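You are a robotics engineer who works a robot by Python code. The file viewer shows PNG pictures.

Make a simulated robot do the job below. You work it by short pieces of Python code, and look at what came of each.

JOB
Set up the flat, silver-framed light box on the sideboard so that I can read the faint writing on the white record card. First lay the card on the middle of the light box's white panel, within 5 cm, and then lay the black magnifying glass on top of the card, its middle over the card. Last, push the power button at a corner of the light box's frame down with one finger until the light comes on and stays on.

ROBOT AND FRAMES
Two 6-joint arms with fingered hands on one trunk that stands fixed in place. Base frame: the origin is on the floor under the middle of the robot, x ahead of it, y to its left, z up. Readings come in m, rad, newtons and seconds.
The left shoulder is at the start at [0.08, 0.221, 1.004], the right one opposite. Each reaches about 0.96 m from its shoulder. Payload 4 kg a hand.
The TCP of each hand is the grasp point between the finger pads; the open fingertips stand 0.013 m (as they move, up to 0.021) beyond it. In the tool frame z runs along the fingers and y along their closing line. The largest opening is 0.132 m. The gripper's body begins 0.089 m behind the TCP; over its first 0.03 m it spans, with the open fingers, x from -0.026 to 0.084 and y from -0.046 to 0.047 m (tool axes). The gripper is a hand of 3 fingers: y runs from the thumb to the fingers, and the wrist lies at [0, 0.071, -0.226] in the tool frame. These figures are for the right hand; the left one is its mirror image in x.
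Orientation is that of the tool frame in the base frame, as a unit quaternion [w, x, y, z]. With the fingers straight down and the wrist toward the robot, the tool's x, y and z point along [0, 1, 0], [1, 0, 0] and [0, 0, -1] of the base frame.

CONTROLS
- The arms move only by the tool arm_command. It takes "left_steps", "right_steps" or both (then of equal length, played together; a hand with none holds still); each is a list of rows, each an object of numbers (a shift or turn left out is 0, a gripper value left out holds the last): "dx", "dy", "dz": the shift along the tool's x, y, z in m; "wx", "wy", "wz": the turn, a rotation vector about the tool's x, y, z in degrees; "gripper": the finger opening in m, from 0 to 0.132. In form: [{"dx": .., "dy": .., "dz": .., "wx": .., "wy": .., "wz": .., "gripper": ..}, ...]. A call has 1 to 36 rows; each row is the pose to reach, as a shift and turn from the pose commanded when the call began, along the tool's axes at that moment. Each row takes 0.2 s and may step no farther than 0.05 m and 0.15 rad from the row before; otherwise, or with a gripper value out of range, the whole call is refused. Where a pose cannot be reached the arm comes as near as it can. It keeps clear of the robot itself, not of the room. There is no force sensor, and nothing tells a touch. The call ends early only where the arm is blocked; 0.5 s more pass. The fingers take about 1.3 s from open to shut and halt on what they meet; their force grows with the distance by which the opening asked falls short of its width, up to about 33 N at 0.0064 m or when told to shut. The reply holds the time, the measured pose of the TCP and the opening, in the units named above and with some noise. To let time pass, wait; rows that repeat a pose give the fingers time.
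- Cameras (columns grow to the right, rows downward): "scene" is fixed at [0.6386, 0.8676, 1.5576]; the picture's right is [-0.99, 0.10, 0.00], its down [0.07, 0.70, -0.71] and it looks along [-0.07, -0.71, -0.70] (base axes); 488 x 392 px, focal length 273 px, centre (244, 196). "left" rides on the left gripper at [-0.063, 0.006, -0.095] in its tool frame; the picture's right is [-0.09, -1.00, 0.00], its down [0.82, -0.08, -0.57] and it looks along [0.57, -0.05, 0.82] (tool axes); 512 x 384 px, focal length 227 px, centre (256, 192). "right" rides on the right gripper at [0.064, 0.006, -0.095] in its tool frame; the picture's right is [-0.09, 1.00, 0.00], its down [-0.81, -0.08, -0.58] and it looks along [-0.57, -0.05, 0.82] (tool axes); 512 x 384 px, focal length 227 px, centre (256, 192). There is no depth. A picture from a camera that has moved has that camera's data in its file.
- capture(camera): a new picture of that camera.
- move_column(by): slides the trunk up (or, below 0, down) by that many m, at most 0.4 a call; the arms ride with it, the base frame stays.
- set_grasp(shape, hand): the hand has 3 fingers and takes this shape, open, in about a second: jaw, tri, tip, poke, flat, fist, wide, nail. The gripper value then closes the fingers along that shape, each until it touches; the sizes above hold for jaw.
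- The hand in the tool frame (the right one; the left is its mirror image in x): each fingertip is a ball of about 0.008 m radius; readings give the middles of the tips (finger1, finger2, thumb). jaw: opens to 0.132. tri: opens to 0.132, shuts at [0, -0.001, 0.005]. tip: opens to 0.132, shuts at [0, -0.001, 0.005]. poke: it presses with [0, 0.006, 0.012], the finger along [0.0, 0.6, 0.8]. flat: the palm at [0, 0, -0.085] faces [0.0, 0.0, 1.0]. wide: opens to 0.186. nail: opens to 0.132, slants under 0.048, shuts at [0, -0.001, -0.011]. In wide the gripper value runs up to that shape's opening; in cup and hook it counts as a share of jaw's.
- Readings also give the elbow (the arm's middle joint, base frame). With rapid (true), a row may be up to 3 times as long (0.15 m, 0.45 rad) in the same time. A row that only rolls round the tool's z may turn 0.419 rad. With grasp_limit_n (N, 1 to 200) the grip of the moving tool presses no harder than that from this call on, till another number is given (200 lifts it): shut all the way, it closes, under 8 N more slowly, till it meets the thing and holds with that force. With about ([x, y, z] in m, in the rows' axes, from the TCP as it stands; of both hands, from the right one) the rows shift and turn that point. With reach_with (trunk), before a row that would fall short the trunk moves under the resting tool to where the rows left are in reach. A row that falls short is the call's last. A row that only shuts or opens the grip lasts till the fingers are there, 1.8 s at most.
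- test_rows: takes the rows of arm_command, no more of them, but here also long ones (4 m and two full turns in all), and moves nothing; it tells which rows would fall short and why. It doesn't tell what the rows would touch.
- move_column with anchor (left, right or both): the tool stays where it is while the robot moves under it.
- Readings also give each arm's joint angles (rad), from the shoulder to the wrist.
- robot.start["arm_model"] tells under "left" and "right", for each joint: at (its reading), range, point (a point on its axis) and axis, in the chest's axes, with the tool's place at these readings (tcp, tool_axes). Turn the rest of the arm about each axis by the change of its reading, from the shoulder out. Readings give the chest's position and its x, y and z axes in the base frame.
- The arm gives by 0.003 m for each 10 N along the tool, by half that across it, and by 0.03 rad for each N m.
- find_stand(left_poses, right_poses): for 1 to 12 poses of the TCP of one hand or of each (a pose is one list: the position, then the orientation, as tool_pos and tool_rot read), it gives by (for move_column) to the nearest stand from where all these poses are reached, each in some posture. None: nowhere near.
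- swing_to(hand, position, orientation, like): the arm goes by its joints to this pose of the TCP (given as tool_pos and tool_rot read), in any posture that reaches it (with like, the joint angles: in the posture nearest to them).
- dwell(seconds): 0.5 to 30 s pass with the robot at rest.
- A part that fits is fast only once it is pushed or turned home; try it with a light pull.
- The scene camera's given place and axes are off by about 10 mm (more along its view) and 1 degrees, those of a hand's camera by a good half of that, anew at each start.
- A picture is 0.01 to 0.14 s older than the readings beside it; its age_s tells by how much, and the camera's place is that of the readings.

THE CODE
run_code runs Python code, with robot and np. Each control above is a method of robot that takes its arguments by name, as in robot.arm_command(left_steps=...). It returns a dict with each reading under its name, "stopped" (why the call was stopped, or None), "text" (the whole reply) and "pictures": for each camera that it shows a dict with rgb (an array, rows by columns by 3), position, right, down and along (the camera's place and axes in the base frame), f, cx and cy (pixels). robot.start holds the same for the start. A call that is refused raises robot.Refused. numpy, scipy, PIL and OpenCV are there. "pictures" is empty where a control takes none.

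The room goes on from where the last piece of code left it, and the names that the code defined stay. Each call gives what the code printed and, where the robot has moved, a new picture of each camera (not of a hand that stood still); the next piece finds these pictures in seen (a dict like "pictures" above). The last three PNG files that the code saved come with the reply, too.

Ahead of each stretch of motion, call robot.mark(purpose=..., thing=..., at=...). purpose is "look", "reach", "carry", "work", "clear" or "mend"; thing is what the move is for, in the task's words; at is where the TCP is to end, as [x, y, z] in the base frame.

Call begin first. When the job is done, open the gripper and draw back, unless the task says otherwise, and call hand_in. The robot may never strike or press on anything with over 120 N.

Request:
begin()

```text
The code runs in /workdir/runs/start0.
clock: 0.0
left_tool_pos: [0.447, 0.5979, 0.4734]
left_tool_rot: [-0.004, 0.685, 0.685, 0.247]
left_width: 0.132
left_shape: jaw
left_fingertips: [[-0.0123, 0.0743, 0.0052], [0.0129, 0.0744, 0.0049], [-0.0002, -0.0749, 0.0037]]
left_joint angles: [0.691, 0.227, 0.0, 1.599, -0.496, -1.871, -0.705]
left_elbow: [0.1723, 0.2986, 0.6481]
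right_tool_pos: [0.2261, -0.2537, 1.1274]
right_tool_rot: [-0.001, 0.707, 0.707, 0.001]
right_width: 0.1319
right_shape: jaw
right_fingertips: [[0.0118, 0.0741, 0.0048], [-0.012, 0.0739, 0.0043], [0.0002, -0.0752, 0.004]]
right_joint angles: [0.157, 1.585, 0.0, 2.145, 0.103, 1.862, -0.093]
right_elbow: [0.4475, -0.2802, 1.0465]
trunk travel left (down, up): [-0.257, 0.583]
chest position: [0.0038, 0.0003, 1.0038]
chest axes: [[1.0, -0.0002, -0.0024], [0.0002, 1.0, -0.0005], [0.0024, 0.0005, 1.0]]
at 0 s; pictures: scene, right, left
```

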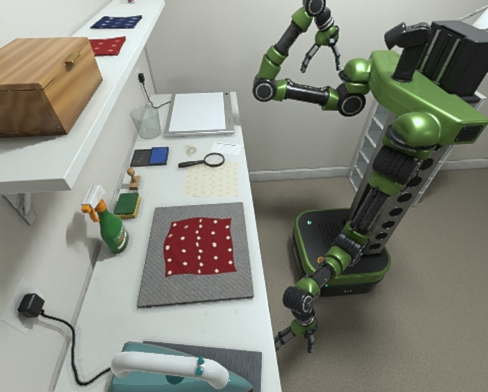

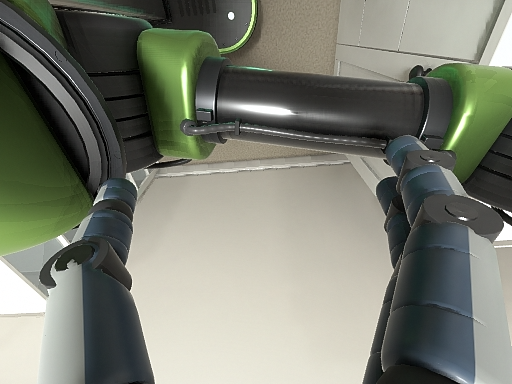

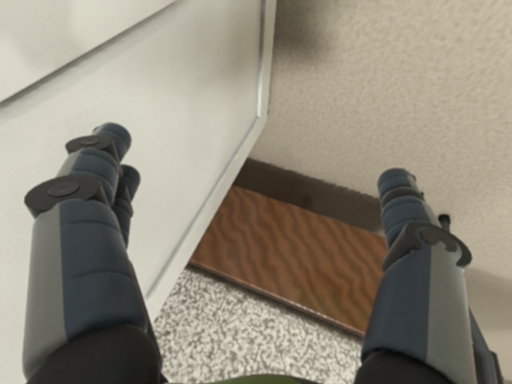

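```python
from PIL import Image
import json
s=robot.start
print(s.keys())
print(s['arm_model'])
for k,p in s['pictures'].items():
    print(k,{a:b for a,b in p.items() if a!='rgb'})
im=Image.fromarray(s['pictures']['scene']['rgb'])
im.resize((488*3,392*3),Image.LANCZOS).save('sc.png')
im.crop((120,80,260,210)).resize((1260,1170),Image.BICUBIC).save('sc_crop.png')
```

```text
dict_keys(['stopped', 'text', 'clock', 'left_tool_pos', 'left_tool_rot', 'left_width', 'left_shape', 'left_fingertips', 'left_joint angles', 'left_elbow', 'right_tool_pos', 'right_tool_rot', 'right_width', 'right_shape', 'right_fingertips', 'right_joint angles', 'right_elbow', 'trunk travel left (down, up)', 'chest position', 'chest axes', 'pictures', 'arm_model'])
{'left': {'at': [0.6915, 0.22689, 0.0, 1.59802, -0.4962, -1.87047, -0.70441], 'range': [[-1.8675, 1.8675], [-1.15192, 2.16421], [0.0, 0.0], [0.03491, 2.56563], [-2.86234, 2.86234], [-2.00713, 2.00713], [-3.00197, 3.00197]], 'point': [[0.0773, 0.2203, 0.104], [0.0775, 0.2203, 0.0004], [0.0973, 0.2365, -0.1091], [0.1719, 0.2979, -0.3561], [0.2608, 0.3715, -0.3651], [0.4341, 0.515, -0.3062], [0.4099, 0.5363, -0.3683]], 'axis': [[-0.0024, -0.0005, 1.0], [0.6377, -0.7703, 0.0012], [0.0, 0.0, 0.0], [0.6377, -0.7703, 0.0012], [-0.745, -0.6171, -0.2535], [0.6541, -0.6009, -0.4595], [0.3452, -0.3033, 0.8882]], 'slides': [False, False, False, False, False, False, False], 'tcp': [0.4438, 0.5971, -0.5277], 'tool_axes': [[-0.0625, 0.9368, 0.3442], [0.9393, -0.0614, 0.3377], [0.3375, 0.3444, -0.8761]]}, 'right': {'at': [0.15673, 1.58424, 0.0, 2.14501, 0.10367, 1.86192, -0.09233], 'range': [[-1.8675, 1.8675], [-1.15192, 2.16421], [0.0, 0.0], [0.03491, 2.56563], [-2.86234, 2.86234], [-2.00713, 2.00713], [-3.00197, 3.00197]], 'point': [[0.0773, -0.2214, 0.1038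], [0.0775, -0.2213, 0.0002], [0.1887, -0.2389, 0.002], [0.4473, -0.2798, 0.0441], [0.4183, -0.2753, 0.1561], [0.2905, -0.2553, 0.3494], [0.2457, -0.2552, 0.2956]], 'axis': [[0.0024, 0.0005, -1.0], [-0.1562, -0.9877, -0.0009], [0.0, 0.0, 0.0], [-0.1562, -0.9877, -0.0009], [-0.5496, 0.0862, 0.831], [-0.0704, -0.9959, 0.0567], [-0.6397, 0.0014, -0.7686]], 'slides': [False, False, False, False, False, False, False], 'tcp': [0.2207, -0.2548, 0.1235], 'tool_axes': [[-0.0005, 1.0, 0.0023], [1.0, 0.0005, 0.004], [0.004, 0.0023, -1.0]]}}
scene {'position': array([0.6386, 0.8676, 1.5576]), 'right': array([-0.9948,  0.1014,  0.    ]), 'down': array([ 0.0714,  0.7007, -0.7099]), 'along': array([-0.072 , -0.7062, -0.7043]), 'f': 272.6, 'cx': 244.0, 'cy': 196.0, 'age_s': 0.043}
right {'position': array([ 0.2317, -0.192 ,  1.2215]), 'right': array([ 0.9957, -0.0925, -0.0011]), 'down': array([-0.0751, -0.8157,  0.5735]), 'along': array([-0.0539, -0.571 , -0.8192]), 'f': 227.2, 'cx': 256.0, 'cy': 192.0, 'age_s': 0.042}
left {'position': array([0.4233, 0.5038, 0.5376]), 'right': array([-0.9314, -0.0257, -0.3631]), 'down': array([-0.3118,  0.5711,  0.7594]), 'along': array([ 0.1879,  0.8205, -0.5399]), 'f': 227.2, 'cx': 256.0, 'cy': 192.0, 'age_s': 0.04}
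at 0 s; pictures: sc.png, sc_crop.png
```

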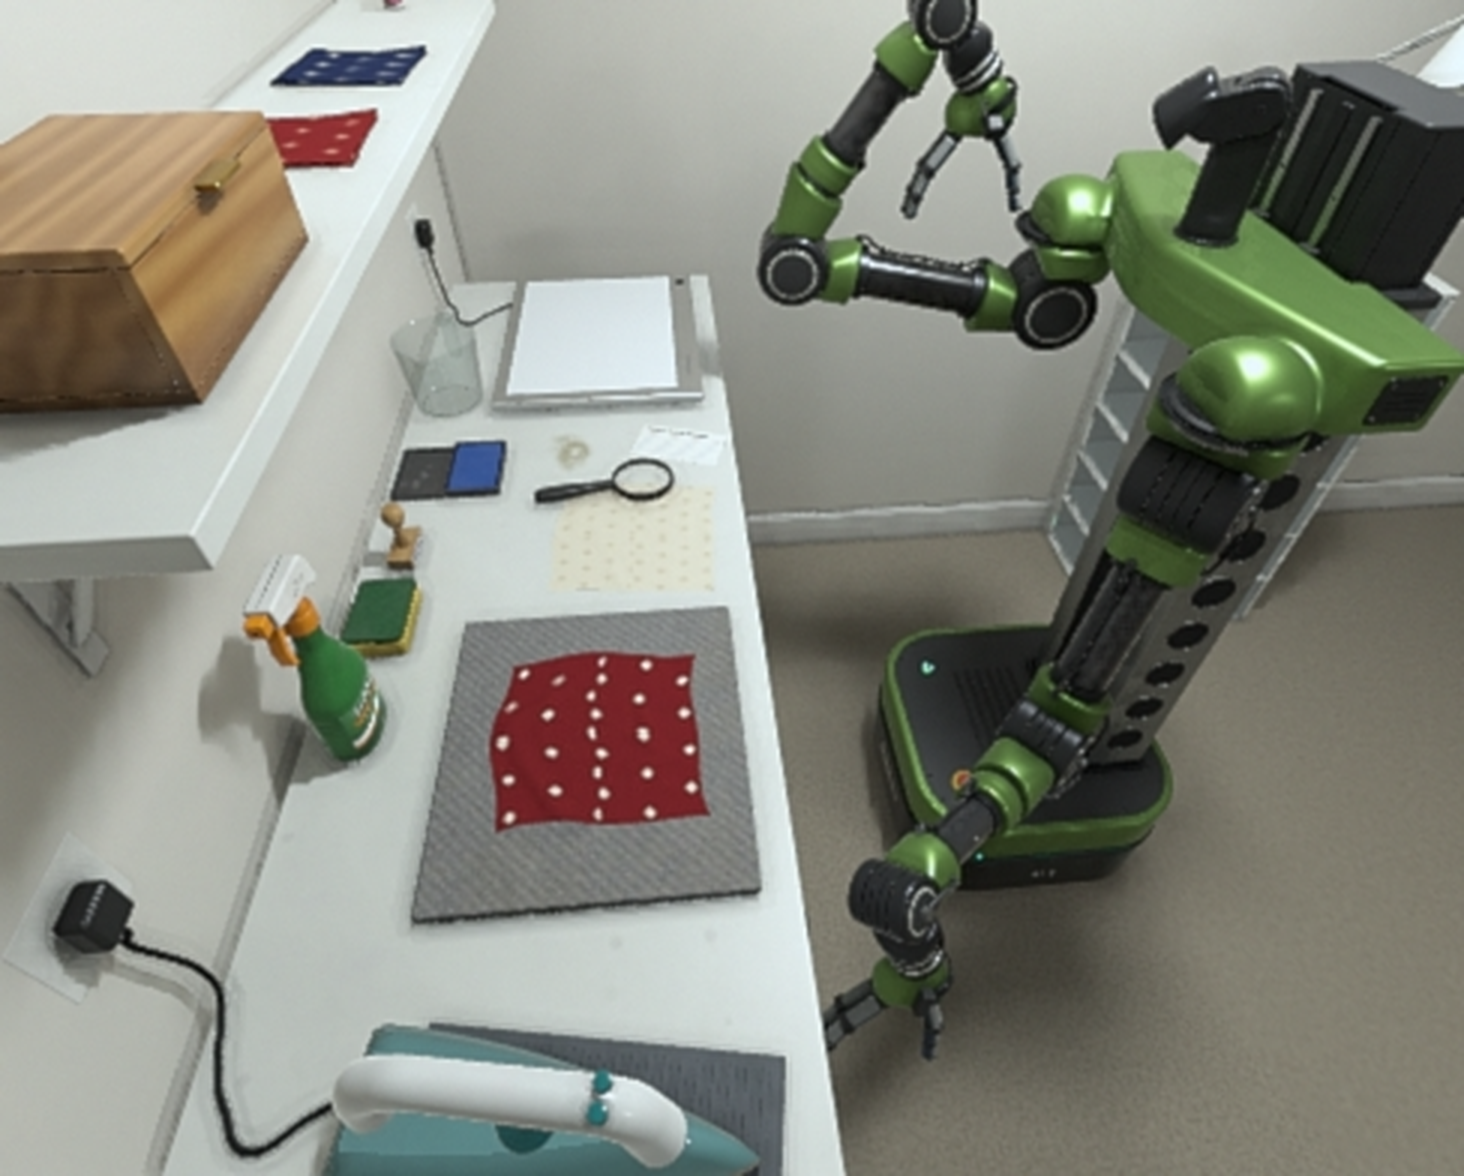

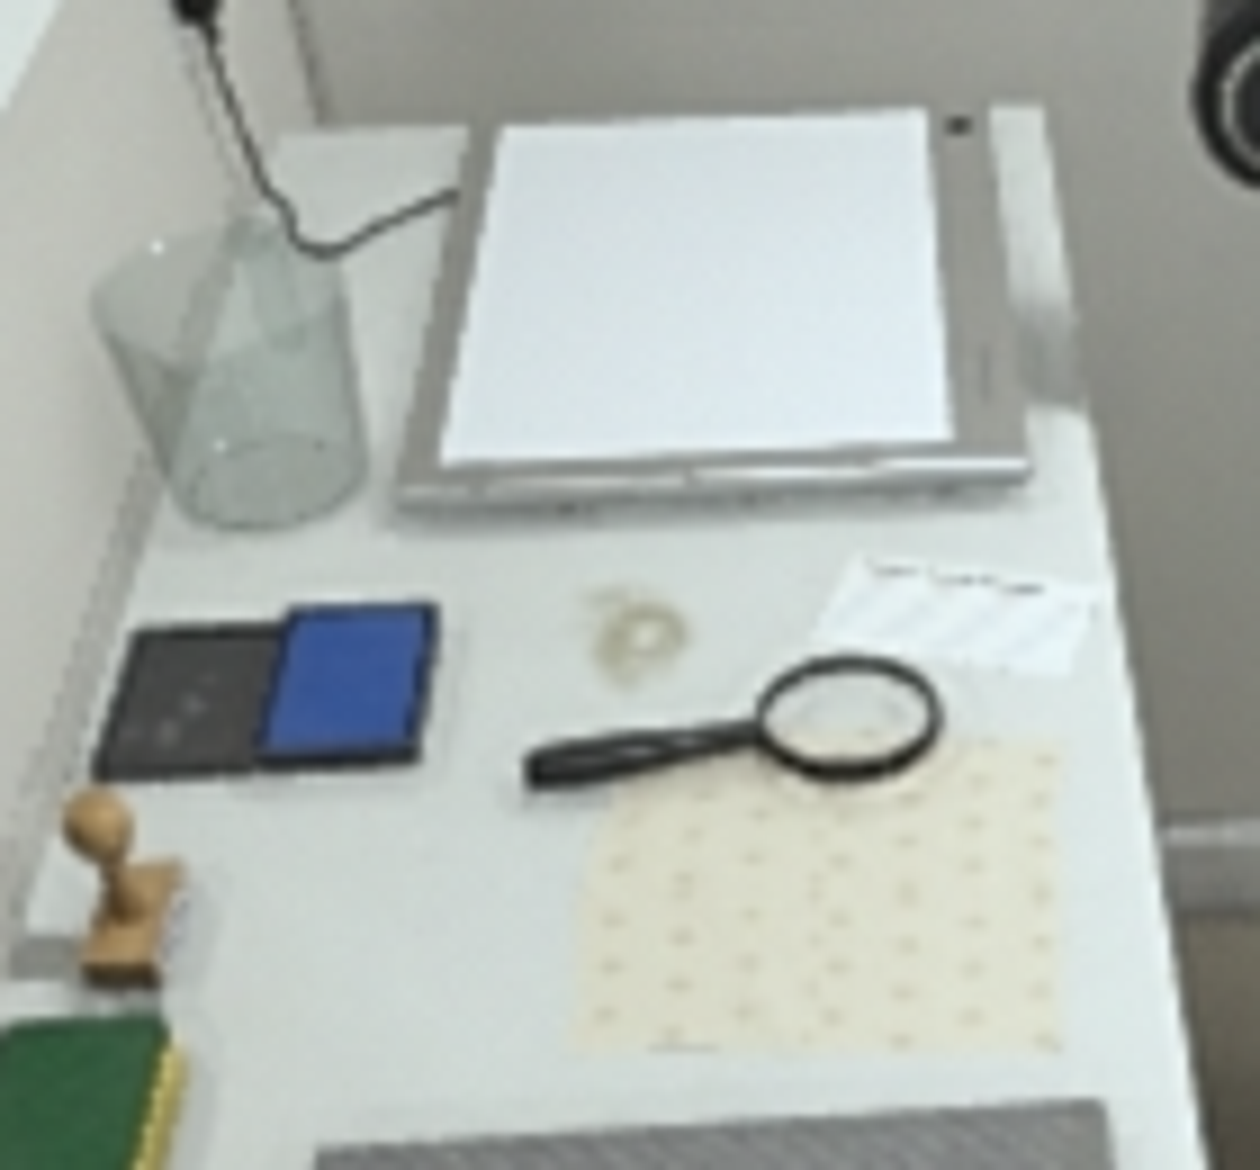

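```python
import cv2
from scipy.spatial.transform import Rotation as Rot
def avg(cam,n=8):
    ps=[robot.capture(camera=cam)['pictures'][cam] for _ in range(n)]
    p=dict(ps[-1]); p['rgb']=np.mean([q['rgb'].astype(float) for q in ps],0).round().astype(np.uint8)
    for k in ['position','right','down','along']: p[k]=np.mean([q[k] for q in ps],0)
    return p
def ray(p,u,v):
    d=np.array(p['right'])*(u-p['cx'])/p['f']+np.array(p['down'])*(v-p['cy'])/p['f']+np.array(p['along'])
    return np.array(p['position']),d
def onz(p,u,v,z):
    o,d=ray(p,u,v); return o+d*(z-o[2])/d[2]
def proj(p,X):
    d=np.array(X)-p['position']; a=d@p['along']
    return np.array([p['cx']+p['f']*(d@p['right'])/a,p['cy']+p['f']*(d@p['down'])/a])
def tri(obs):
    A=np.zeros((3,3));b=np.zeros(3)
    for p,u,v in obs:
        o,d=ray(p,u,v); d=d/np.linalg.norm(d); M=np.eye(3)-np.outer(d,d); A+=M;b+=M@o
    X=np.linalg.solve(A,b)
    return X,[np.round(proj(p,X)-[u,v],1) for p,u,v in obs]
def crop(p,box,name,k=6,grid=10,gain=None):
    x0,y0,x1,y1=box
    a=p['rgb'][y0:y1,x0:x1].astype(float)
    if gain: a=np.clip((a-gain[0])/(gain[1]-gain[0])*255,0,255)
    a=cv2.resize(a.astype(np.uint8),None,fx=k,fy=k,interpolation=cv2.INTER_CUBIC)
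    a=np.ascontiguousarray(a)
    if grid:
        for x in range((x0//grid+1)*grid,x1,grid):
            X=int((x-x0+.5)*k); cv2.line(a,(X,0),(X,8),(255,0,0),1); cv2.putText(a,str(x),(X-12,20),0,.4,(255,0,0),1)
            for y in range((y0//grid+1)*grid,y1,grid): cv2.circle(a,(X,int((y-y0+.5)*k)),1,(255,0,0),-1)
        for y in range((y0//grid+1)*grid,y1,grid):
            Y=int((y-y0+.5)*k); cv2.line(a,(0,Y),(8,Y),(255,0,0),1); cv2.putText(a,str(y),(10,Y+4),0,.4,(255,0,0),1)
    Image.fromarray(a).save(name)
S0=avg('scene',12); R0=avg('right',4); L0=avg('left',4)
crop(S0,(170,130,255,180),'a.png',k=14,gain=(150,255))
crop(R0,(0,0,512,384),'b.png',k=3,grid=32)
crop(S0,(150,80,255,145),'c.png',k=12)
```

```text
at 0 s; pictures: a.png, b.png, c.png
```

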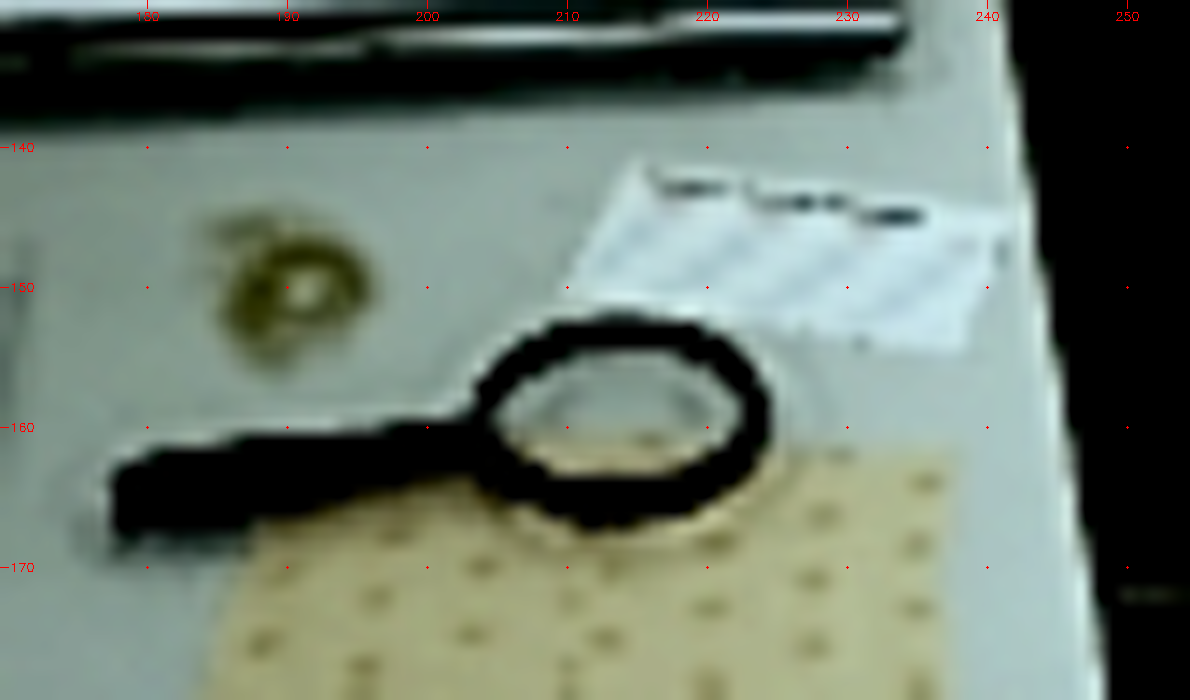

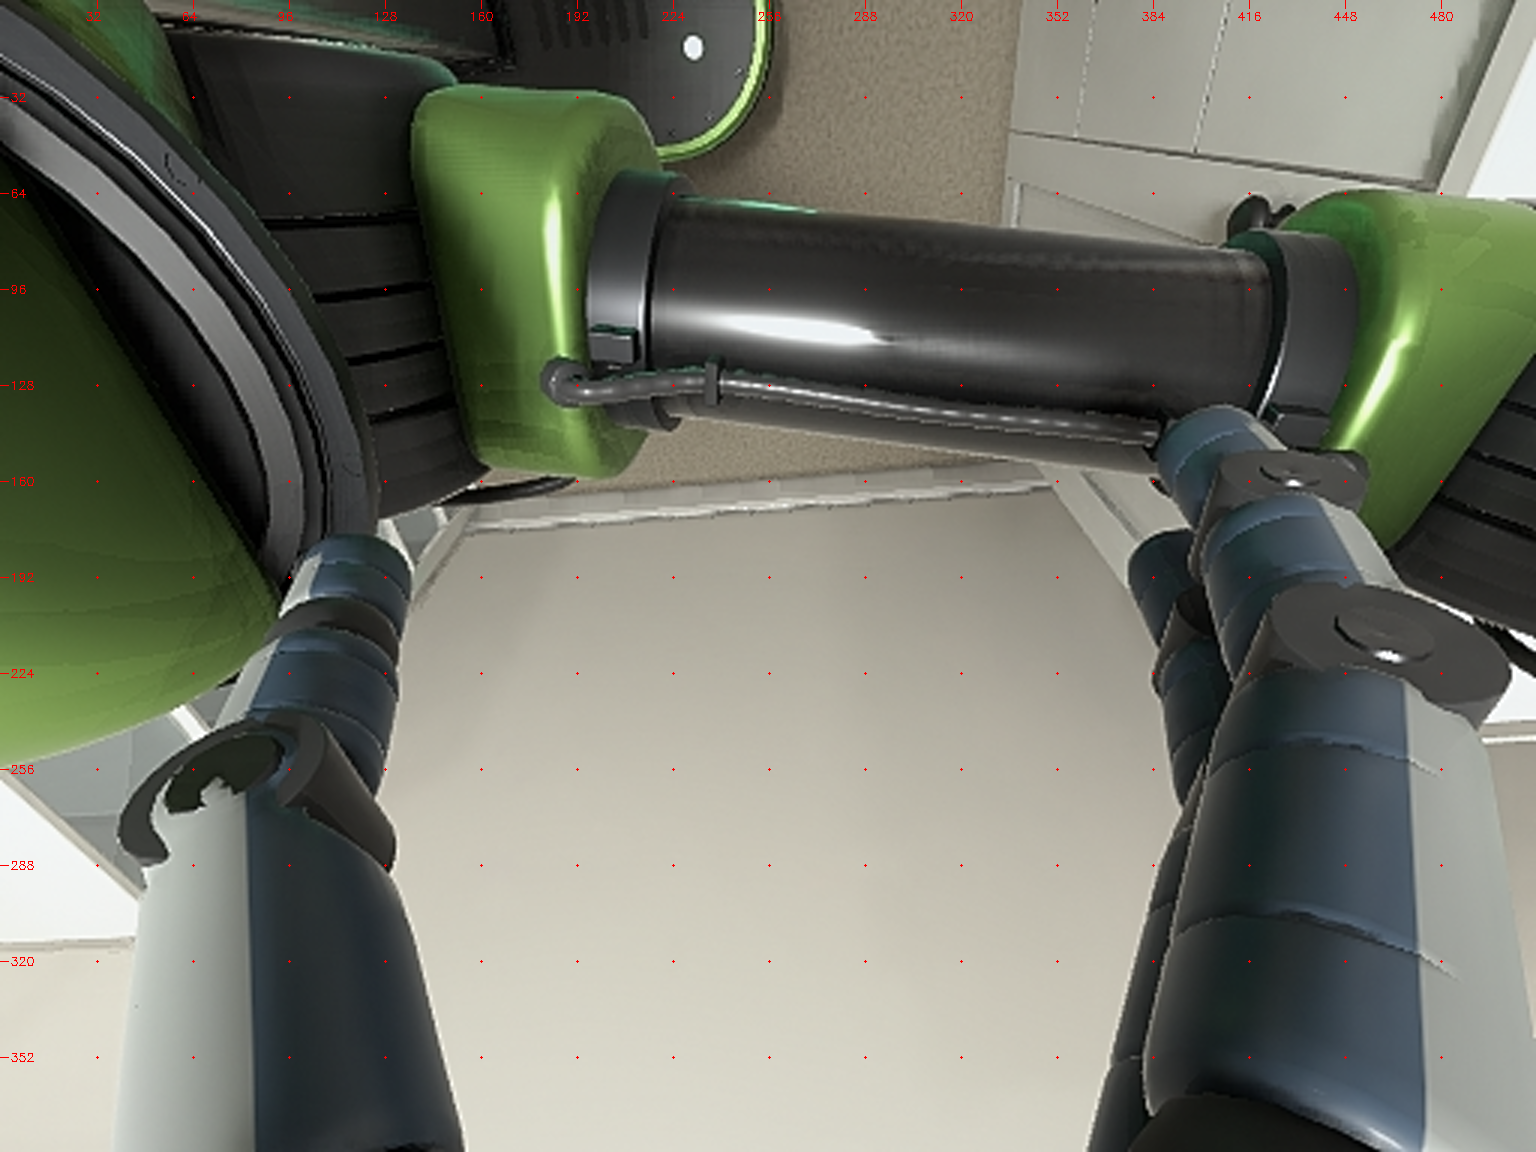

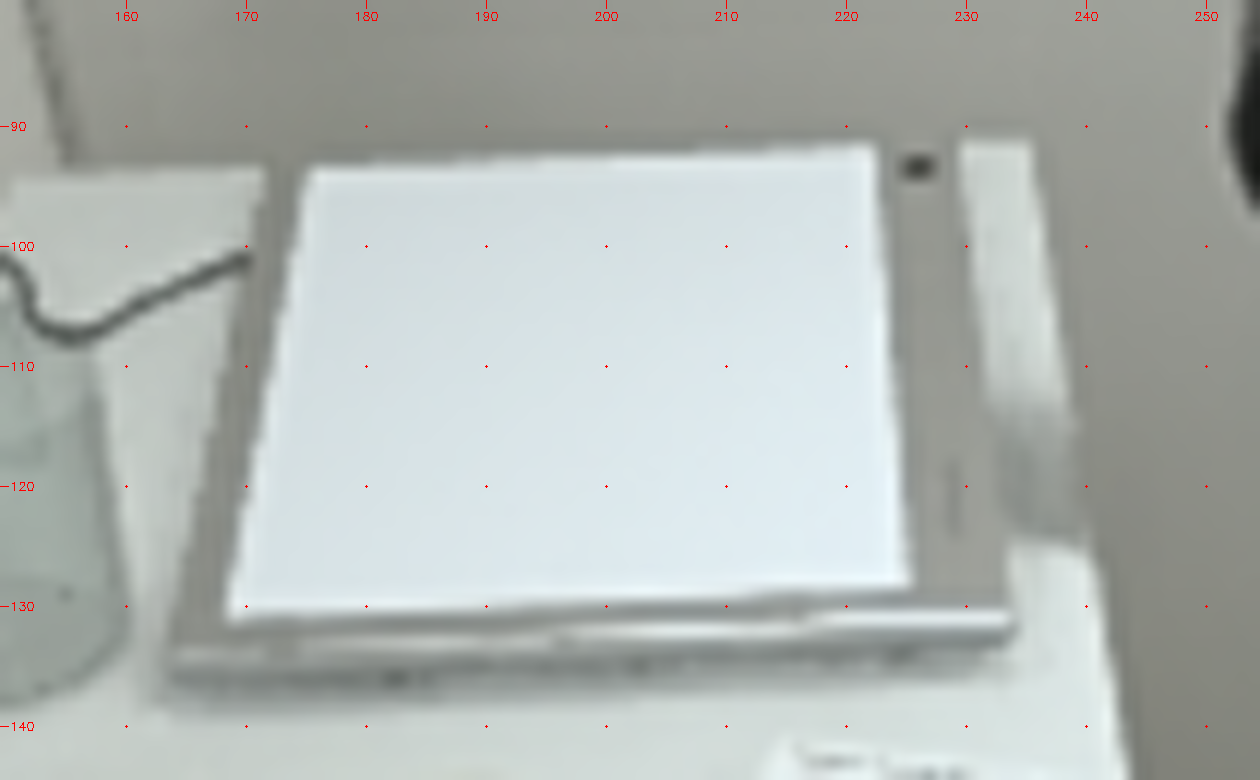

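```python
def plane(p,a,b):
    o,d1=ray(p,*a); _,d2=ray(p,*b); n=np.cross(d1,d2); n/=np.linalg.norm(n); return n,n@o
n1,c1=plane(S0,(235.5,91.5),(281,391)); 
o,d=ray(R0,500,40)
t=(c1-n1@o)/(n1@d); print(o+t*d)
o,d=ray(R0,489,64)
t=(c1-n1@o)/(n1@d); print(o+t*d)
for z in (0.75,0.8,0.85):
    print(z,'edge',onz(S0,235.5,91.5,z),onz(S0,243,146,z),onz(S0,281,391,z))
    C=[onz(S0,u,v,z) for u,v in [(214.5,141),(242,144.5),(238,154.7),(209.5,150.7)]]
    print(' card',np.round(C,3),[np.linalg.norm(C[i]-C[i-1]).round(3) for i in range(4)])
    C=[onz(S0,u,v,z+.015) for u,v in [(175,93.5),(222.5,91.5),(225.3,128),(168.5,131)]]
    print(' panel',np.round(C,3),[np.linalg.norm(C[i]-C[i-1]).round(3) for i in range(4)])
    print(' button',onz(S0,226,93.3,z+.018),'mag',onz(S0,214,159,z+.01),onz(S0,177.5,165,z+.01))
AM=robot.start['arm_model']
def fk(hand,q,chest=None):
    m=AM[hand]; R=np.eye(3); t=np.zeros(3); pts=[]
    for i in range(7):
        P=np.array(m['point'][i]); pts.append(R@P+t)
        a=np.array(m['axis'][i]); 
        if np.linalg.norm(a)<.5: continue
        Ri=Rot.from_rotvec(a/np.linalg.norm(a)*(q[i]-m['at'][i])).as_matrix()
        t=R@(P-Ri@P)+t; R=R@Ri
    T=R@np.array(m['tcp'])+t; A=R@np.array(m['tool_axes']).T
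    c=np.array([0.0038,0.0003,1.0038]) if chest is None else np.array(chest)
    return T+c,A,np.array(pts)+c
def q2R(q): return Rot.from_quat([q[1],q[2],q[3],q[0]]).as_matrix()
def R2q(R):
    x,y,z,w=Rot.from_matrix(R).as_quat(); return [float(w),float(x),float(y),float(z)]
for h in ('left','right'):
    T,A,P=fk(h,s[h+'_joint angles']); print(T,s[h+'_tool_pos'],np.round(A-q2R(s[h+'_tool_rot']),3))
```

```text
[ 0.53711611 -0.22771699  0.87642126]
[ 0.53669627 -0.25433051  0.87605066]
0.75 edge [ 0.5108683  -0.95997483  0.75      ] [ 0.52402504 -0.30716449  0.75      ] [0.53469512 0.74020686 0.75      ]
 card [[ 0.669 -0.368  0.75 ]
 [ 0.528 -0.321  0.75 ]
 [ 0.556 -0.235  0.75 ]
 [ 0.696 -0.283  0.75 ]] [np.float64(0.089), np.float64(0.149), np.float64(0.091), np.float64(0.148)]
 panel [[ 0.916 -0.936  0.765]
 [ 0.6   -0.935  0.765]
 [ 0.606 -0.467  0.765]
 [ 0.915 -0.468  0.765]] [np.float64(0.468), np.float64(0.316), np.float64(0.468), np.float64(0.309)]
 button [ 0.57856994 -0.89809243  0.768     ] mag [ 0.67505671 -0.19832204  0.76      ] [ 0.84652699 -0.16925211  0.76      ]
0.8 edge [ 0.51877641 -0.84682631  0.8       ] [ 0.53111859 -0.23443266  0.8       ] [0.54112806 0.74809401 0.8       ]
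 card [[ 0.667 -0.292  0.8  ]
 [ 0.535 -0.248  0.8  ]
 [ 0.561 -0.167  0.8  ]
 [ 0.693 -0.212  0.8  ]] [np.float64(0.084), np.float64(0.14), np.float64(0.085), np.float64(0.139)]
 panel [[ 0.898 -0.822  0.815]
 [ 0.603 -0.821  0.815]
 [ 0.608 -0.383  0.815]
 [ 0.897 -0.383  0.815]] [np.float64(0.439), np.float64(0.296), np.float64(0.438), np.float64(0.289)]
 button [ 0.58237124 -0.78628313  0.818     ] mag [ 0.67277131 -0.13150145  0.81      ] [ 0.83349245 -0.10425386  0.81      ]
0.85 edge [ 0.52668451 -0.7336778   0.85      ] [ 0.53821213 -0.16170083  0.85      ] [0.547561   0.75598115 0.85      ]
 card [[ 0.665 -0.215  0.85 ]
 [ 0.542 -0.174  0.85 ]
 [ 0.566 -0.098  0.85 ]
 [ 0.689 -0.141  0.85 ]] [np.float64(0.078), np.float64(0.13), np.float64(0.08), np.float64(0.13)]
 panel [[ 0.881 -0.709  0.865]
 [ 0.605 -0.707  0.865]
 [ 0.61  -0.299  0.865]
 [ 0.88  -0.299  0.865]] [np.float64(0.409), np.float64(0.276), np.float64(0.409), np.float64(0.27)]
 button [ 0.58617253 -0.67447383  0.868     ] mag [ 0.67048591 -0.06468086  0.86      ] [ 0.82045791 -0.03925561  0.86      ]
[0.44790624 0.59720376 0.47648904] [0.447, 0.5979, 0.4734] [[-0.001 -0.002  0.005]
 [-0.    -0.001  0.   ]
 [ 0.     0.005  0.002]]
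[ 0.2244305  -0.25434299  1.12740446] [0.2261, -0.2537, 1.1274] [[-0.    -0.     0.005]
 [ 0.     0.     0.   ]
 [ 0.     0.005  0.   ]]
at 0 s; pictures: none, as the robot has not moved
```

```python
from scipy.optimize import least_squares
ZT=0.867
print('back edge',onz(S0,147,95,ZT),onz(S0,55,391,ZT))
def onx(p,u,v,x):
    o,d=ray(p,u,v); return o+d*(x-o[0])/d[0]
xw=onz(S0,55,391,ZT)[0]+0.01
A=onx(S0,70,35,xw);B=onx(S0,112,0,xw);print('shelf back',A,B)
print('shelf front',onz(S0,65,179,A[2]),onz(S0,163,2,A[2]))
print('glass',onz(S0,149,133,ZT),'pad',onz(S0,159,157,ZT))
print('cab floor',onz(R0,335,60,0),onz(R0,340,0,0))
print('knob',onx(R0,415,70,0.54),onx(R0,415,70,0.52), 'lines',[onx(R0,u,v,0.565).round(3) for u,v in [(358,45),(398,50),(477,62),(337,43)]])
print('left floor',onz(L0,266,120,0),onz(L0,274,10,0))
def ori(pitch,yaw=0,roll=0):
    # pitch below horizontal, yaw about base z, roll about tool z
    p=np.radians(pitch)
    z=np.array([np.cos(p),0,-np.sin(p)]);y=np.array([np.sin(p),0,np.cos(p)]);x=np.cross(y,z)
    return Rot.from_euler('z',yaw,degrees=True).as_matrix()@np.c_[x,y,z]@Rot.from_euler('z',roll,degrees=True).as_matrix()
IDX=[0,1,3,4,5,6]
def ik(hand,T,R,q0,chest):
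    rg=np.array(AM[hand]['range'])[IDX]
    def f(v):
        q=np.zeros(7);q[IDX]=v;t,a,_=fk(hand,q,chest)
        return np.r_[t-T,0.3*Rot.from_matrix(a@R.T).as_rotvec()]
    r=least_squares(f,np.clip(np.array(q0)[IDX],rg[:,0]+1e-3,rg[:,1]-1e-3),bounds=(rg[:,0],rg[:,1]))
    q=np.zeros(7);q[IDX]=r.x
    return q,np.linalg.norm(r.fun)
np.set_printoptions(precision=3,suppress=True,linewidth=160)
poses={'look':([0.55,-0.16,1.02],ori(70,0)),'drag':([0.56,-0.125,0.85],ori(45,0)),'pinch':([0.515,-0.115,0.868],ori(10,0)),'pinch-19':([0.515,-0.115,0.868],ori(10,-19)),
'lay':([0.70,-0.475,0.94],ori(35,0)),'mag':([0.75,-0.03,0.875],ori(90,-80)),'mag2':([0.75,-0.03,0.875],ori(90,100)),'maglay':([0.79,-0.475,0.89],ori(90,-90)),'maglay2':([0.79,-0.475,0.89],ori(90,90)),'btn':([0.587,-0.64,0.895],ori(70,-30))}
for dz in (0,0.1,0.2,0.3,0.4):
    print('dz',dz);ch=[0.0038,0,1.0038+dz]
    for k,(T,R) in poses.items():
        q,e=ik('right',np.array(T),R,[0,0.6,0,1.6,0,0.8,0],ch)
        _,_,P=fk('right',q,ch)
        print('  ',k.ljust(8),q[IDX],round(e,4),'elbow',P[3],'wrist',P[5])
```

```text
back edge [ 1.03850201 -0.7003671   0.867     ] [1.01964333 0.71076635 0.867     ]
shelf back [ 1.02964333 -0.02196506  1.34359114] [ 1.02964333 -0.50629582  1.34604393]
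shelf front [0.82561368 0.60286298 1.34359114] [ 0.8243292  -0.45994706  1.34359114]
glass [ 0.9686424  -0.28733793  0.867     ] pad [ 0.89980863 -0.09263229  0.867     ]
cab floor [ 0.58767548 -0.32895842  0.        ] [ 0.58542878 -0.11321271  0.        ]
knob [ 0.54       -0.28122011  0.71254553] [ 0.52       -0.27543223  0.74556236] lines [array([ 0.565, -0.256,  0.323]), array([ 0.565, -0.256,  0.583]), array([ 0.565, -0.26 ,  0.822]), array([ 0.565, -0.258,  0.084])]
left floor [0.58913856 0.93466108 0.        ] [0.58950486 0.66868107 0.        ]
dz 0
   look     [ 0.199  1.344  2.352 -0.354  2.007 -0.403] 0.2931 elbow [ 0.448 -0.295  0.957] wrist [ 0.303 -0.266  1.268]
   drag     [-0.266  0.17   2.367 -0.073 -2.007  0.21 ] 0.1642 elbow [ 0.18  -0.195  0.641] wrist [ 0.397 -0.136  0.901]
   pinch    [-0.465  0.172  2.566 -0.369 -2.007  0.197] 0.0408 elbow [ 0.173 -0.176  0.641] wrist [ 0.324 -0.1    0.941]
   pinch-19 [-0.632  0.171  2.512 -0.69  -2.007  0.431] 0.0423 elbow [ 0.164 -0.161  0.641] wrist [ 0.313 -0.052  0.931]
   lay      [ 0.505  0.907  1.573  0.213 -2.007 -0.384] 0.1015 elbow [ 0.361 -0.375  0.804] wrist [ 0.57  -0.492  1.051]
   mag      [-0.177  1.367  0.714 -2.376  1.954 -1.223] 0.0 elbow [ 0.45  -0.155  0.966] wrist [ 0.762 -0.1    1.101]
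   mag2     [-0.378  1.46   0.511  2.375  2.004  1.45 ] 0.0 elbow [ 0.432 -0.082  1.001] wrist [0.738 0.04  1.101]
   maglay   [ 0.431  1.617  0.211 -2.451  1.946 -1.782] 0.0525 elbow [ 0.42  -0.377  1.06 ] wrist [ 0.729 -0.519  1.111]
   maglay2  [0.252 1.619 0.211 2.469 1.585 1.223] 0.0152 elbow [ 0.442 -0.314  1.061] wrist [ 0.771 -0.399  1.113]
   btn      [0.656 1.696 0.035 2.862 2.007 2.858] 0.1054 elbow [ 0.372 -0.445  1.089] wrist [ 0.644 -0.655  1.107]
dz 0.1
   look     [ 0.151  1.262  2.566 -0.256  2.007 -0.286] 0.3084 elbow [ 0.446 -0.277  1.027] wrist [ 0.26  -0.249  1.315]
   drag     [-0.261  0.099  2.286 -0.051 -2.007  0.226] 0.1085 elbow [ 0.155 -0.202  0.735] wrist [ 0.408 -0.134  0.958]
   pinch    [-0.444 -0.074  2.565 -0.289 -1.834  0.272] 0.0 elbow [ 0.091 -0.217  0.727] wrist [ 0.305 -0.115  0.977]
   pinch-19 [-0.639  0.037  2.439 -0.61  -1.961  0.583] 0.0 elbow [ 0.124 -0.19   0.731] wrist [ 0.317 -0.047  0.977]
   lay      [ 0.498  0.742  1.646  0.174 -2.007 -0.4  ] 0.0605 elbow [ 0.329 -0.355  0.854] wrist [ 0.559 -0.481  1.078]
   mag      [-0.177  1.19   0.784 -2.402  1.876 -1.3  ] 0.0 elbow [ 0.438 -0.158  1.001] wrist [ 0.762 -0.1    1.101]
   mag2     [-0.378  1.27   0.615  2.4    1.942  1.514] 0.0 elbow [ 0.425 -0.085  1.03 ] wrist [0.738 0.04  1.101]
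   maglay   [ 0.43   1.485  0.211 -2.481  1.855 -1.864] 0.046 elbow [ 0.424 -0.378  1.111] wrist [ 0.737 -0.522  1.117]
   maglay2  [0.253 1.483 0.211 2.467 1.491 1.302] 0.0086 elbow [ 0.446 -0.316  1.11 ] wrist [ 0.779 -0.402  1.115]
   btn      [0.65  1.573 0.035 2.862 2.007 2.886] 0.0897 elbow [ 0.38  -0.448  1.143] wrist [ 0.653 -0.656  1.118]
dz 0.2
   look     [ 0.095  1.174  2.566 -0.214  2.007 -0.211] 0.3419 elbow [ 0.441 -0.256  1.095] wrist [ 0.279 -0.24   1.399]
   drag     [-0.258  0.071  2.159 -0.036 -2.007  0.238] 0.0518 elbow [ 0.144 -0.205  0.833] wrist [ 0.428 -0.13   1.013]
   pinch    [-0.444 -0.276  2.387 -0.281 -1.469  0.379] 0.0 elbow [ 0.023 -0.249  0.833] wrist [ 0.305 -0.115  0.977]
   pinch-19 [-0.64  -0.148  2.276 -0.562 -1.67   0.78 ] 0.0 elbow [ 0.068 -0.232  0.827] wrist [ 0.317 -0.047  0.977]
   lay      [ 0.492  0.632  1.64   0.141 -2.007 -0.417] 0.0129 elbow [ 0.304 -0.34   0.924] wrist [ 0.556 -0.476  1.116]
   mag      [-0.177  1.085  0.703 -2.432  1.737 -1.427] 0.0 elbow [ 0.426 -0.16   1.063] wrist [ 0.762 -0.1    1.101]
   mag2     [-0.378  1.188  0.493  2.441  1.788  1.655] 0.0 elbow [ 0.418 -0.088  1.1  ] wrist [0.738 0.04  1.101]
   maglay   [ 0.429  1.354  0.211 -2.503  1.743 -1.948] 0.0498 elbow [ 0.422 -0.377  1.161] wrist [ 0.733 -0.519  1.122]
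   maglay2  [0.253 1.346 0.211 2.456 1.376 1.392] 0.0128 elbow [ 0.444 -0.315  1.158] wrist [ 0.774 -0.401  1.116]
   btn      [0.647 1.365 0.19  2.862 2.007 2.901] 0.0863 elbow [ 0.381 -0.447  1.165] wrist [ 0.653 -0.653  1.122]
dz 0.3
   look     [ 0.068  1.084  2.566 -0.197  2.007 -0.176] 0.394 elbow [ 0.43  -0.245  1.163] wrist [ 0.296 -0.236  1.48 ]
   drag     [-0.255  0.061  1.997 -0.024 -1.976  0.245] 0.0 elbow [ 0.141 -0.206  0.932] wrist [ 0.45  -0.125  1.06 ]
   pinch    [-0.444 -0.356  2.145 -0.306 -1.161  0.475] 0.0 elbow [-0.004 -0.262  0.939] wrist [ 0.305 -0.115  0.977]
   pinch-19 [-0.64  -0.231  2.046  2.574  1.405 -2.194] 0.0 elbow [ 0.043 -0.25   0.93 ] wrist [ 0.316 -0.047  0.977]
   lay      [ 0.492  0.518  1.548  0.125 -1.834 -0.445] 0.0 elbow [ 0.275 -0.324  0.997] wrist [ 0.556 -0.475  1.127]
   mag      [-0.177  1.175  0.225 -2.436  1.44  -1.678] 0.0 elbow [ 0.437 -0.158  1.195] wrist [ 0.762 -0.1    1.101]
   mag2     [-0.378  1.186  0.211  2.462  1.547  1.844] 0.0111 elbow [ 0.418 -0.088  1.199] wrist [0.725 0.034 1.103]
   maglay   [ 0.428  1.224  0.211 -2.517  1.613 -2.034] 0.0638 elbow [ 0.414 -0.373  1.213] wrist [ 0.718 -0.511  1.13 ]
   maglay2  [0.255 1.21  0.211 2.433 1.244 1.492] 0.0279 elbow [ 0.434 -0.313  1.208] wrist [ 0.756 -0.397  1.12 ]
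   btn      [0.647 0.95  0.717 2.862 2.007 2.892] 0.0706 elbow [ 0.343 -0.418  1.117] wrist [ 0.617 -0.626  1.113]
dz 0.4
   look     [ 0.06   0.997  2.566 -0.197  2.007 -0.166] 0.4587 elbow [ 0.417 -0.241  1.233] wrist [ 0.311 -0.235  1.56 ]
   drag     [-0.255 -0.     1.768 -0.022 -1.686  0.252] 0.0 elbow [ 0.119 -0.212  1.029] wrist [ 0.45  -0.125  1.06 ]
   pinch    [-0.445 -0.347  1.846 -0.364 -0.887  0.586] 0.0 elbow [-0.001 -0.261  1.038] wrist [ 0.305 -0.115  0.977]
   pinch-19 [-0.64  -0.228  1.752  2.526  1.163 -2.025] 0.0 elbow [ 0.044 -0.25   1.03 ] wrist [ 0.316 -0.047  0.977]
   lay      [ 0.492  0.447  1.364  0.121 -1.58  -0.477] 0.0 elbow [ 0.255 -0.314  1.083] wrist [ 0.556 -0.475  1.127]
   mag      [-0.179  1.047  0.211 -2.415  1.283 -1.791] 0.0279 elbow [ 0.42 -0.16  1.25] wrist [ 0.729 -0.104  1.11 ]
   mag2     [-0.376  1.054  0.211  2.455  1.394  1.945] 0.0385 elbow [ 0.402 -0.095  1.252] wrist [0.696 0.021 1.114]
   maglay   [ 0.425  1.099  0.211 -2.52   1.469 -2.119] 0.088 elbow [ 0.402 -0.366  1.268] wrist [ 0.694 -0.498  1.144]
   maglay2  [0.258 1.079 0.211 2.393 1.102 1.603] 0.0539 elbow [ 0.419 -0.31   1.261] wrist [ 0.726 -0.391  1.131]
   btn      [0.64  0.785 0.8   2.862 1.922 2.924] 0.068 elbow [ 0.316 -0.396  1.166] wrist [ 0.591 -0.6    1.134]
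at 0 s; pictures: none, as the robot has not moved
```

```python
# faster FK
def mkfk(hand):
    m=AM[hand]; P=np.array(m['point']); A=np.array(m['axis']); n=np.linalg.norm(A,axis=1); A=A/np.where(n>.5,n,1)[:,None]
    K=[np.array([[0,-a[2],a[1]],[a[2],0,-a[0]],[-a[1],a[0],0]]) for a in A]; K2=[k@k for k in K]
    at=np.array(m['at']);tcp=np.array(m['tcp']);TA=np.array(m['tool_axes']).T; I=np.eye(3)
    def f(q,dz):
        R=I;t=np.array([0.0038,0.0003,1.0038+dz]);pts=np.zeros((7,3));ax=np.zeros((7,3))
        for i in range(7):
            pts[i]=R@P[i]+t; ax[i]=R@A[i]
            if i==2: continue
            d=q[i]-at[i];Ri=I+np.sin(d)*K[i]+(1-np.cos(d))*K2[i]
            t=R@(P[i]-Ri@P[i])+t;R=R@Ri
        return R@tcp+t,R@TA,pts,ax
    return f
FK={h:mkfk(h) for h in ('left','right')}
def IK(hand,T,R,q0,dz,it=60):
    rg=np.array(AM[hand]['range']);q=np.array(q0,float)
    for _ in range(it):
        t,a,p,ax=FK[hand](q,dz)
        e=np.r_[T-t,0.3*cv2.Rodrigues(R@a.T)[0].ravel()]
        n=np.linalg.norm(e)
        if n<2e-4: break
        J=np.r_[np.cross(ax,t-p).T,0.3*ax.T][:,IDX]
        d=J.T@np.linalg.solve(J@J.T+(1e-5+0.05*n*n)*np.eye(6),e)
        d*=min(1,0.5/np.abs(d).max())
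        q[IDX]+=d;q=np.clip(q,rg[:,0],rg[:,1])
    return q,n
rng=np.random.default_rng(0)
def allik(hand,T,R,dz,n=16):
    rg=np.array(AM[hand]['range']);out=[]
    for _ in range(n):
        q0=rng.uniform(rg[:,0],rg[:,1])*0.85;q0[0]=0;q0[1]=0.5;q0[3]=1.4
        q,e=IK(hand,np.array(T),R,q0,dz)
        if e<1e-3 and not any(np.abs(q-o).max()<0.05 for o in out): out.append(q)
    return out
poses={
'dragA':([0.56,-0.125,0.85],ori(45,0)),'pinchA':([0.515,-0.115,0.868],ori(10,0)),'layA':([0.70,-0.475,0.94],ori(35,0)),
'dragB':([0.56,-0.125,0.85],ori(45,0,180)),'pinchB':([0.515,-0.115,0.868],ori(10,0,180)),'layB':([0.70,-0.475,0.94],ori(35,0,180)),
'downB':([0.6,-0.125,0.88],ori(90,0,180)),
'mag+':([0.75,-0.03,0.875],ori(75,10,90)),'mag-':([0.75,-0.03,0.875],ori(75,10,-90)),
'ml+':([0.79,-0.475,0.89],ori(75,-10,90)),'ml-':([0.79,-0.475,0.89],ori(75,-10,-90)),
'btnB':([0.587,-0.64,0.895],ori(70,-30,180)),'btn+':([0.587,-0.64,0.895],ori(70,-30,90)),'btn-':([0.587,-0.64,0.895],ori(70,-30,-90))}
for dz in (0.15,0.3):
    print('dz',dz)
    for k,(T,R) in poses.items():
        sol=allik('right',T,R,dz)
        print('  ',k, '' if sol else 'none')
        for q in sol: print('       ',q[IDX],'elbow',FK['right'](q,dz)[2][3])
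```

```text
dz 0.15
   dragA none
   pinchA 
        [-0.443 -0.193  2.486 -0.279 -1.644  0.328] elbow [ 0.051 -0.236  0.779]
        [-0.443 -0.192  2.486  2.862  1.644 -2.814] elbow [ 0.051 -0.236  0.779]
   layA none
   dragB 
        [-0.343 -0.119  2.357 -0.475 -0.821 -2.773] elbow [ 0.076 -0.223  0.777]
        [-0.343 -0.119  2.357  2.666  0.821  0.369] elbow [ 0.076 -0.223  0.777]
   pinchB 
        [-0.49  -0.416  2.218  0.922  0.537  2.034] elbow [-0.021 -0.276  0.795]
        [-0.49  -0.416  2.218 -2.22  -0.538 -1.108] elbow [-0.021 -0.276  0.795]
   layB 
        [ 0.574  0.396  1.863 -2.282  0.795 -0.628] elbow [ 0.233 -0.318  0.823]
        [ 0.574  0.396  1.863  0.859 -0.796  2.514] elbow [ 0.233 -0.318  0.823]
   downB none
   mag+ 
        [-0.177  0.905  1.192  0.715 -1.774  1.746] elbow [ 0.395 -0.165  0.953]
        [-0.177  0.905  1.192 -2.427  1.773 -1.395] elbow [ 0.395 -0.165  0.953]
   mag- 
        [-0.396  0.954  1.094  2.364  1.871  1.578] elbow [ 0.384 -0.094  0.969]
        [-0.396  0.954  1.094 -0.778 -1.871 -1.563] elbow [ 0.384 -0.094  0.969]
   ml+ 
        [ 0.456  1.261  0.509  0.745 -1.708  1.325] elbow [ 0.413 -0.383  1.077]
        [ 0.456  1.261  0.509 -2.397  1.708 -1.817] elbow [ 0.413 -0.383  1.077]
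   ml- 
        [0.257 1.108 0.825 2.466 1.6   1.445] elbow [ 0.423 -0.311  1.021]
        [ 0.257  1.109  0.824 -0.676 -1.6   -1.697] elbow [ 0.423 -0.311  1.022]
   btnB 
        [ 0.739  0.61   1.742  0.191 -1.321  2.983] elbow [ 0.264 -0.386  0.869]
   btn+ 
        [ 0.831  0.832  1.388  0.849 -1.975  1.586] elbow [ 0.286 -0.445  0.93 ]
        [ 0.831  0.832  1.388 -2.292  1.975 -1.555] elbow [ 0.286 -0.445  0.93 ]
   btn- 
        [0.593 0.769 1.515 2.443 1.814 1.288] elbow [ 0.321 -0.382  0.911]
        [ 0.593  0.769  1.515 -0.699 -1.814 -1.854] elbow [ 0.321 -0.382  0.911]
dz 0.3
   dragA 
        [-0.255  0.061  1.997 -0.024 -1.976  0.244] elbow [ 0.141 -0.205  0.932]
   pinchA 
        [-0.443 -0.356  2.145  2.837  1.16  -2.668] elbow [-0.004 -0.262  0.939]
        [-0.443 -0.356  2.145 -0.305 -1.16   0.474] elbow [-0.004 -0.262  0.939]
   layA 
        [ 0.492  0.519  1.548  0.125 -1.834 -0.445] elbow [ 0.275 -0.324  0.998]
   dragB 
        [-0.343 -0.256  2.016  2.24   0.441  0.883] elbow [ 0.028 -0.24   0.931]
        [-0.343 -0.255  2.016 -0.902 -0.441 -2.258] elbow [ 0.028 -0.24   0.931]
   pinchB 
        [-0.49  -0.378  1.751 -2.573 -0.86  -0.655] elbow [-0.009 -0.269  0.941]
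        [-0.491 -0.379  1.752  0.568  0.86   2.487] elbow [-0.009 -0.27   0.941]
   layB 
        [ 0.574  0.248  1.611 -1.852  0.599 -1.18 ] elbow [ 0.191 -0.291  0.95 ]
        [ 0.575  0.248  1.611  1.289 -0.599  1.962] elbow [ 0.19  -0.291  0.95 ]
   downB 
        [-0.211  0.299  1.825 -0.136 -1.441 -2.961] elbow [ 0.226 -0.19   0.957]
   mag+ 
        [-0.177  0.776  0.988  0.699 -1.519  1.53 ] elbow [ 0.367 -0.17   1.064]
        [-0.177  0.776  0.987 -2.443  1.519 -1.612] elbow [ 0.367 -0.17   1.064]
   mag- 
        [-0.396  0.84   0.868 -0.736 -1.622 -1.327] elbow [ 0.363 -0.103  1.083]
   ml+ none
   ml- 
        [ 0.257  1.05   0.502 -0.705 -1.305 -1.454] elbow [ 0.415 -0.308  1.151]
        [0.257 1.049 0.505 2.437 1.306 1.687] elbow [ 0.414 -0.308  1.151]
   btnB 
        [ 0.739  0.42   1.572  0.226 -0.968  2.901] elbow [ 0.221 -0.347  0.977]
   btn+ 
        [ 0.831  0.667  1.23  -2.364  1.751 -1.801] elbow [ 0.258 -0.414  1.033]
        [ 0.831  0.667  1.23   0.778 -1.751  1.341] elbow [ 0.258 -0.414  1.033]
   btn- 
        [0.593 0.589 1.365 2.467 1.557 1.497] elbow [ 0.281 -0.355  1.014]
        [ 0.593  0.589  1.365 -0.674 -1.557 -1.644] elbow [ 0.281 -0.355  1.014]
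at 0 s; pictures: none, as the robot has not moved
```

```python
q0=np.array(s['right_joint angles'])
def jpath(qa,qb,dz,show=False):
    ts=np.linspace(0,1,21);X=np.array([FK['right'](qa+(qb-qa)*t,dz)[0] for t in ts])
    a,b=X[0],X[-1];u=(b-a)/np.linalg.norm(b-a)
    dev=max(np.linalg.norm(x-(a+u*np.clip((x-a)@u,0,np.linalg.norm(b-a)))) for x in X)
    if show:
        for t in ts[::2]:
            T,A,P,_=FK['right'](qa+(qb-qa)*t,dz);print('   ',T,A[:,2],'el',P[3],'wr',P[5])
    return round(dev,3),round(np.linalg.norm(np.diff(X,axis=0),axis=1).sum(),3)
qa=[-0.2,0.3,0,2,0,-1.6,0.1]
for dz,T,p in [(0.35,[0.53,-0.15,1.03],25),(0.35,[0.55,-0.15,1.10],15),(0.35,[0.58,-0.15,1.15],10),(0,[0.6,-0.17,1.25],-30),(0,[0.62,-0.17,1.15],-15),(0,[0.64,-0.17,1.1],-5)]:
    q,e=IK('right',np.array(T),ori(p),qa,dz);print(dz,T,p,q[IDX],round(e,4),jpath(q0,q,dz),FK['right'](q,dz)[2][3])
q,e=IK('right',np.array([0.55,-0.15,1.10]),ori(15),qa,.35);jpath(q0,q,.35,True)
q,e=IK('right',np.array([0.62,-0.17,1.15]),ori(-15),qa,0);jpath(q0,q,0,True)
crop(L0,(0,0,512,384),'a.png',k=2,grid=32,gain=(120,240))
print([onx(L0,u,v,0.565) for u,v in [(0,103),(178,0)]])
```

```text
0.35 [0.53, -0.15, 1.03] 25 [-0.254 -0.071  2.414 -0.113 -1.92   0.192] 0.0 (np.float64(0.325), np.float64(1.207)) [ 0.093 -0.218  0.977]
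0.35 [0.55, -0.15, 1.1] 15 [-0.258  0.001  2.481 -0.155 -1.886  0.165] 0.0 (np.float64(0.303), np.float64(1.13)) [ 0.119 -0.211  0.979]
0.35 [0.58, -0.15, 1.15] 10 [-0.241  0.128  2.462 -0.163 -1.904  0.133] 0.0 (np.float64(0.305), np.float64(1.114)) [ 0.165 -0.2    0.987]
0 [0.6, -0.17, 1.25] -30 [-0.176  1.072  2.339 -0.191 -2.007 -0.052] 0.0023 (np.float64(0.328), np.float64(0.964)) [ 0.424 -0.16   0.859]
0 [0.62, -0.17, 1.15] -15 [-0.17   0.946  2.372 -0.188 -2.007 -0.037] 0.0671 (np.float64(0.324), np.float64(0.981)) [ 0.403 -0.166  0.816]
0 [0.64, -0.17, 1.1] -5 [-0.159  0.915  2.328 -0.173 -2.007 -0.022] 0.105 (np.float64(0.329), np.float64(1.01)) [ 0.398 -0.17   0.806]
    [ 0.224 -0.254  1.477] [ 0.005  0.003 -1.   ] el [ 0.451 -0.28   1.398] wr [ 0.294 -0.255  1.703]
    [ 0.168 -0.243  1.496] [-0.471  0.035 -0.881] el [ 0.455 -0.264  1.339] wr [ 0.336 -0.251  1.661]
    [ 0.144 -0.234  1.55 ] [-0.835  0.039 -0.548] el [ 0.45  -0.248  1.279] wr [ 0.371 -0.243  1.614]
    [ 0.167 -0.228  1.616] [-0.997  0.017 -0.081] el [ 0.434 -0.232  1.222] wr [ 0.398 -0.231  1.564]
    [ 0.238 -0.221  1.668] [-0.914 -0.015  0.406] el [ 0.409 -0.218  1.168] wr [ 0.416 -0.218  1.512]
    [ 0.344 -0.209  1.681] [-0.606 -0.038  0.794] el [ 0.375 -0.206  1.119] wr [ 0.425 -0.204  1.459]
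    [ 0.46  -0.192  1.641] [-0.151 -0.038  0.988] el [ 0.334 -0.198  1.075] wr [ 0.425 -0.189  1.407]
    [ 0.56  -0.171  1.545] [ 0.341 -0.016  0.94 ] el [ 0.286 -0.193  1.039] wr [ 0.417 -0.176  1.356]
    [ 0.616 -0.153  1.406] [0.749 0.014 0.663] el [ 0.233 -0.194  1.01 ] wr [ 0.401 -0.164  1.309]
    [ 0.614 -0.145  1.248] [0.973 0.028 0.227] el [ 0.177 -0.2    0.99 ] wr [ 0.378 -0.156  1.265]
    [ 0.55 -0.15  1.1 ] [ 0.966 -0.    -0.259] el [ 0.119 -0.211  0.979] wr [ 0.35  -0.15   1.227]
    [ 0.224 -0.254  1.127] [ 0.005  0.003 -1.   ] el [ 0.451 -0.28   1.048] wr [ 0.294 -0.255  1.353]
    [ 0.153 -0.239  1.159] [-0.407  0.047 -0.912] el [ 0.455 -0.268  1.024] wr [ 0.31  -0.25   1.336]
    [ 0.109 -0.227  1.221] [-0.747  0.078 -0.661] el [ 0.457 -0.256  1.   ] wr [ 0.324 -0.244  1.317]
    [ 0.101 -0.219  1.301] [-0.953  0.09  -0.29 ] el [ 0.457 -0.243  0.976] wr [ 0.337 -0.236  1.298]
    [ 0.134 -0.214  1.379] [-0.988  0.083  0.133] el [ 0.455 -0.231  0.952] wr [ 0.348 -0.228  1.279]
    [ 0.204 -0.211  1.44 ] [-0.844  0.061  0.533] el [ 0.451 -0.219  0.928] wr [ 0.357 -0.219  1.26 ]
    [ 0.301 -0.208  1.467] [-0.547  0.033  0.836] el [ 0.445 -0.207  0.905] wr [ 0.365 -0.21   1.24 ]
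    [ 0.407 -0.203  1.453] [-0.151  0.008  0.988] el [ 0.437 -0.195  0.882] wr [ 0.372 -0.2    1.22 ]
    [ 0.506 -0.195  1.397] [ 0.273 -0.007  0.962] el [ 0.427 -0.185  0.859] wr [ 0.376 -0.19   1.2  ]
    [ 0.579 -0.184  1.305] [ 0.648 -0.011  0.762] el [ 0.416 -0.175  0.837] wr [ 0.379 -0.18   1.179]
    [ 0.615 -0.171  1.191] [ 0.906 -0.005  0.424] el [ 0.403 -0.166  0.816] wr [ 0.38  -0.17   1.159]
[array([0.565, 0.569, 0.493]), array([0.565, 0.568, 0.343])]
at 0 s; pictures: a.png
```

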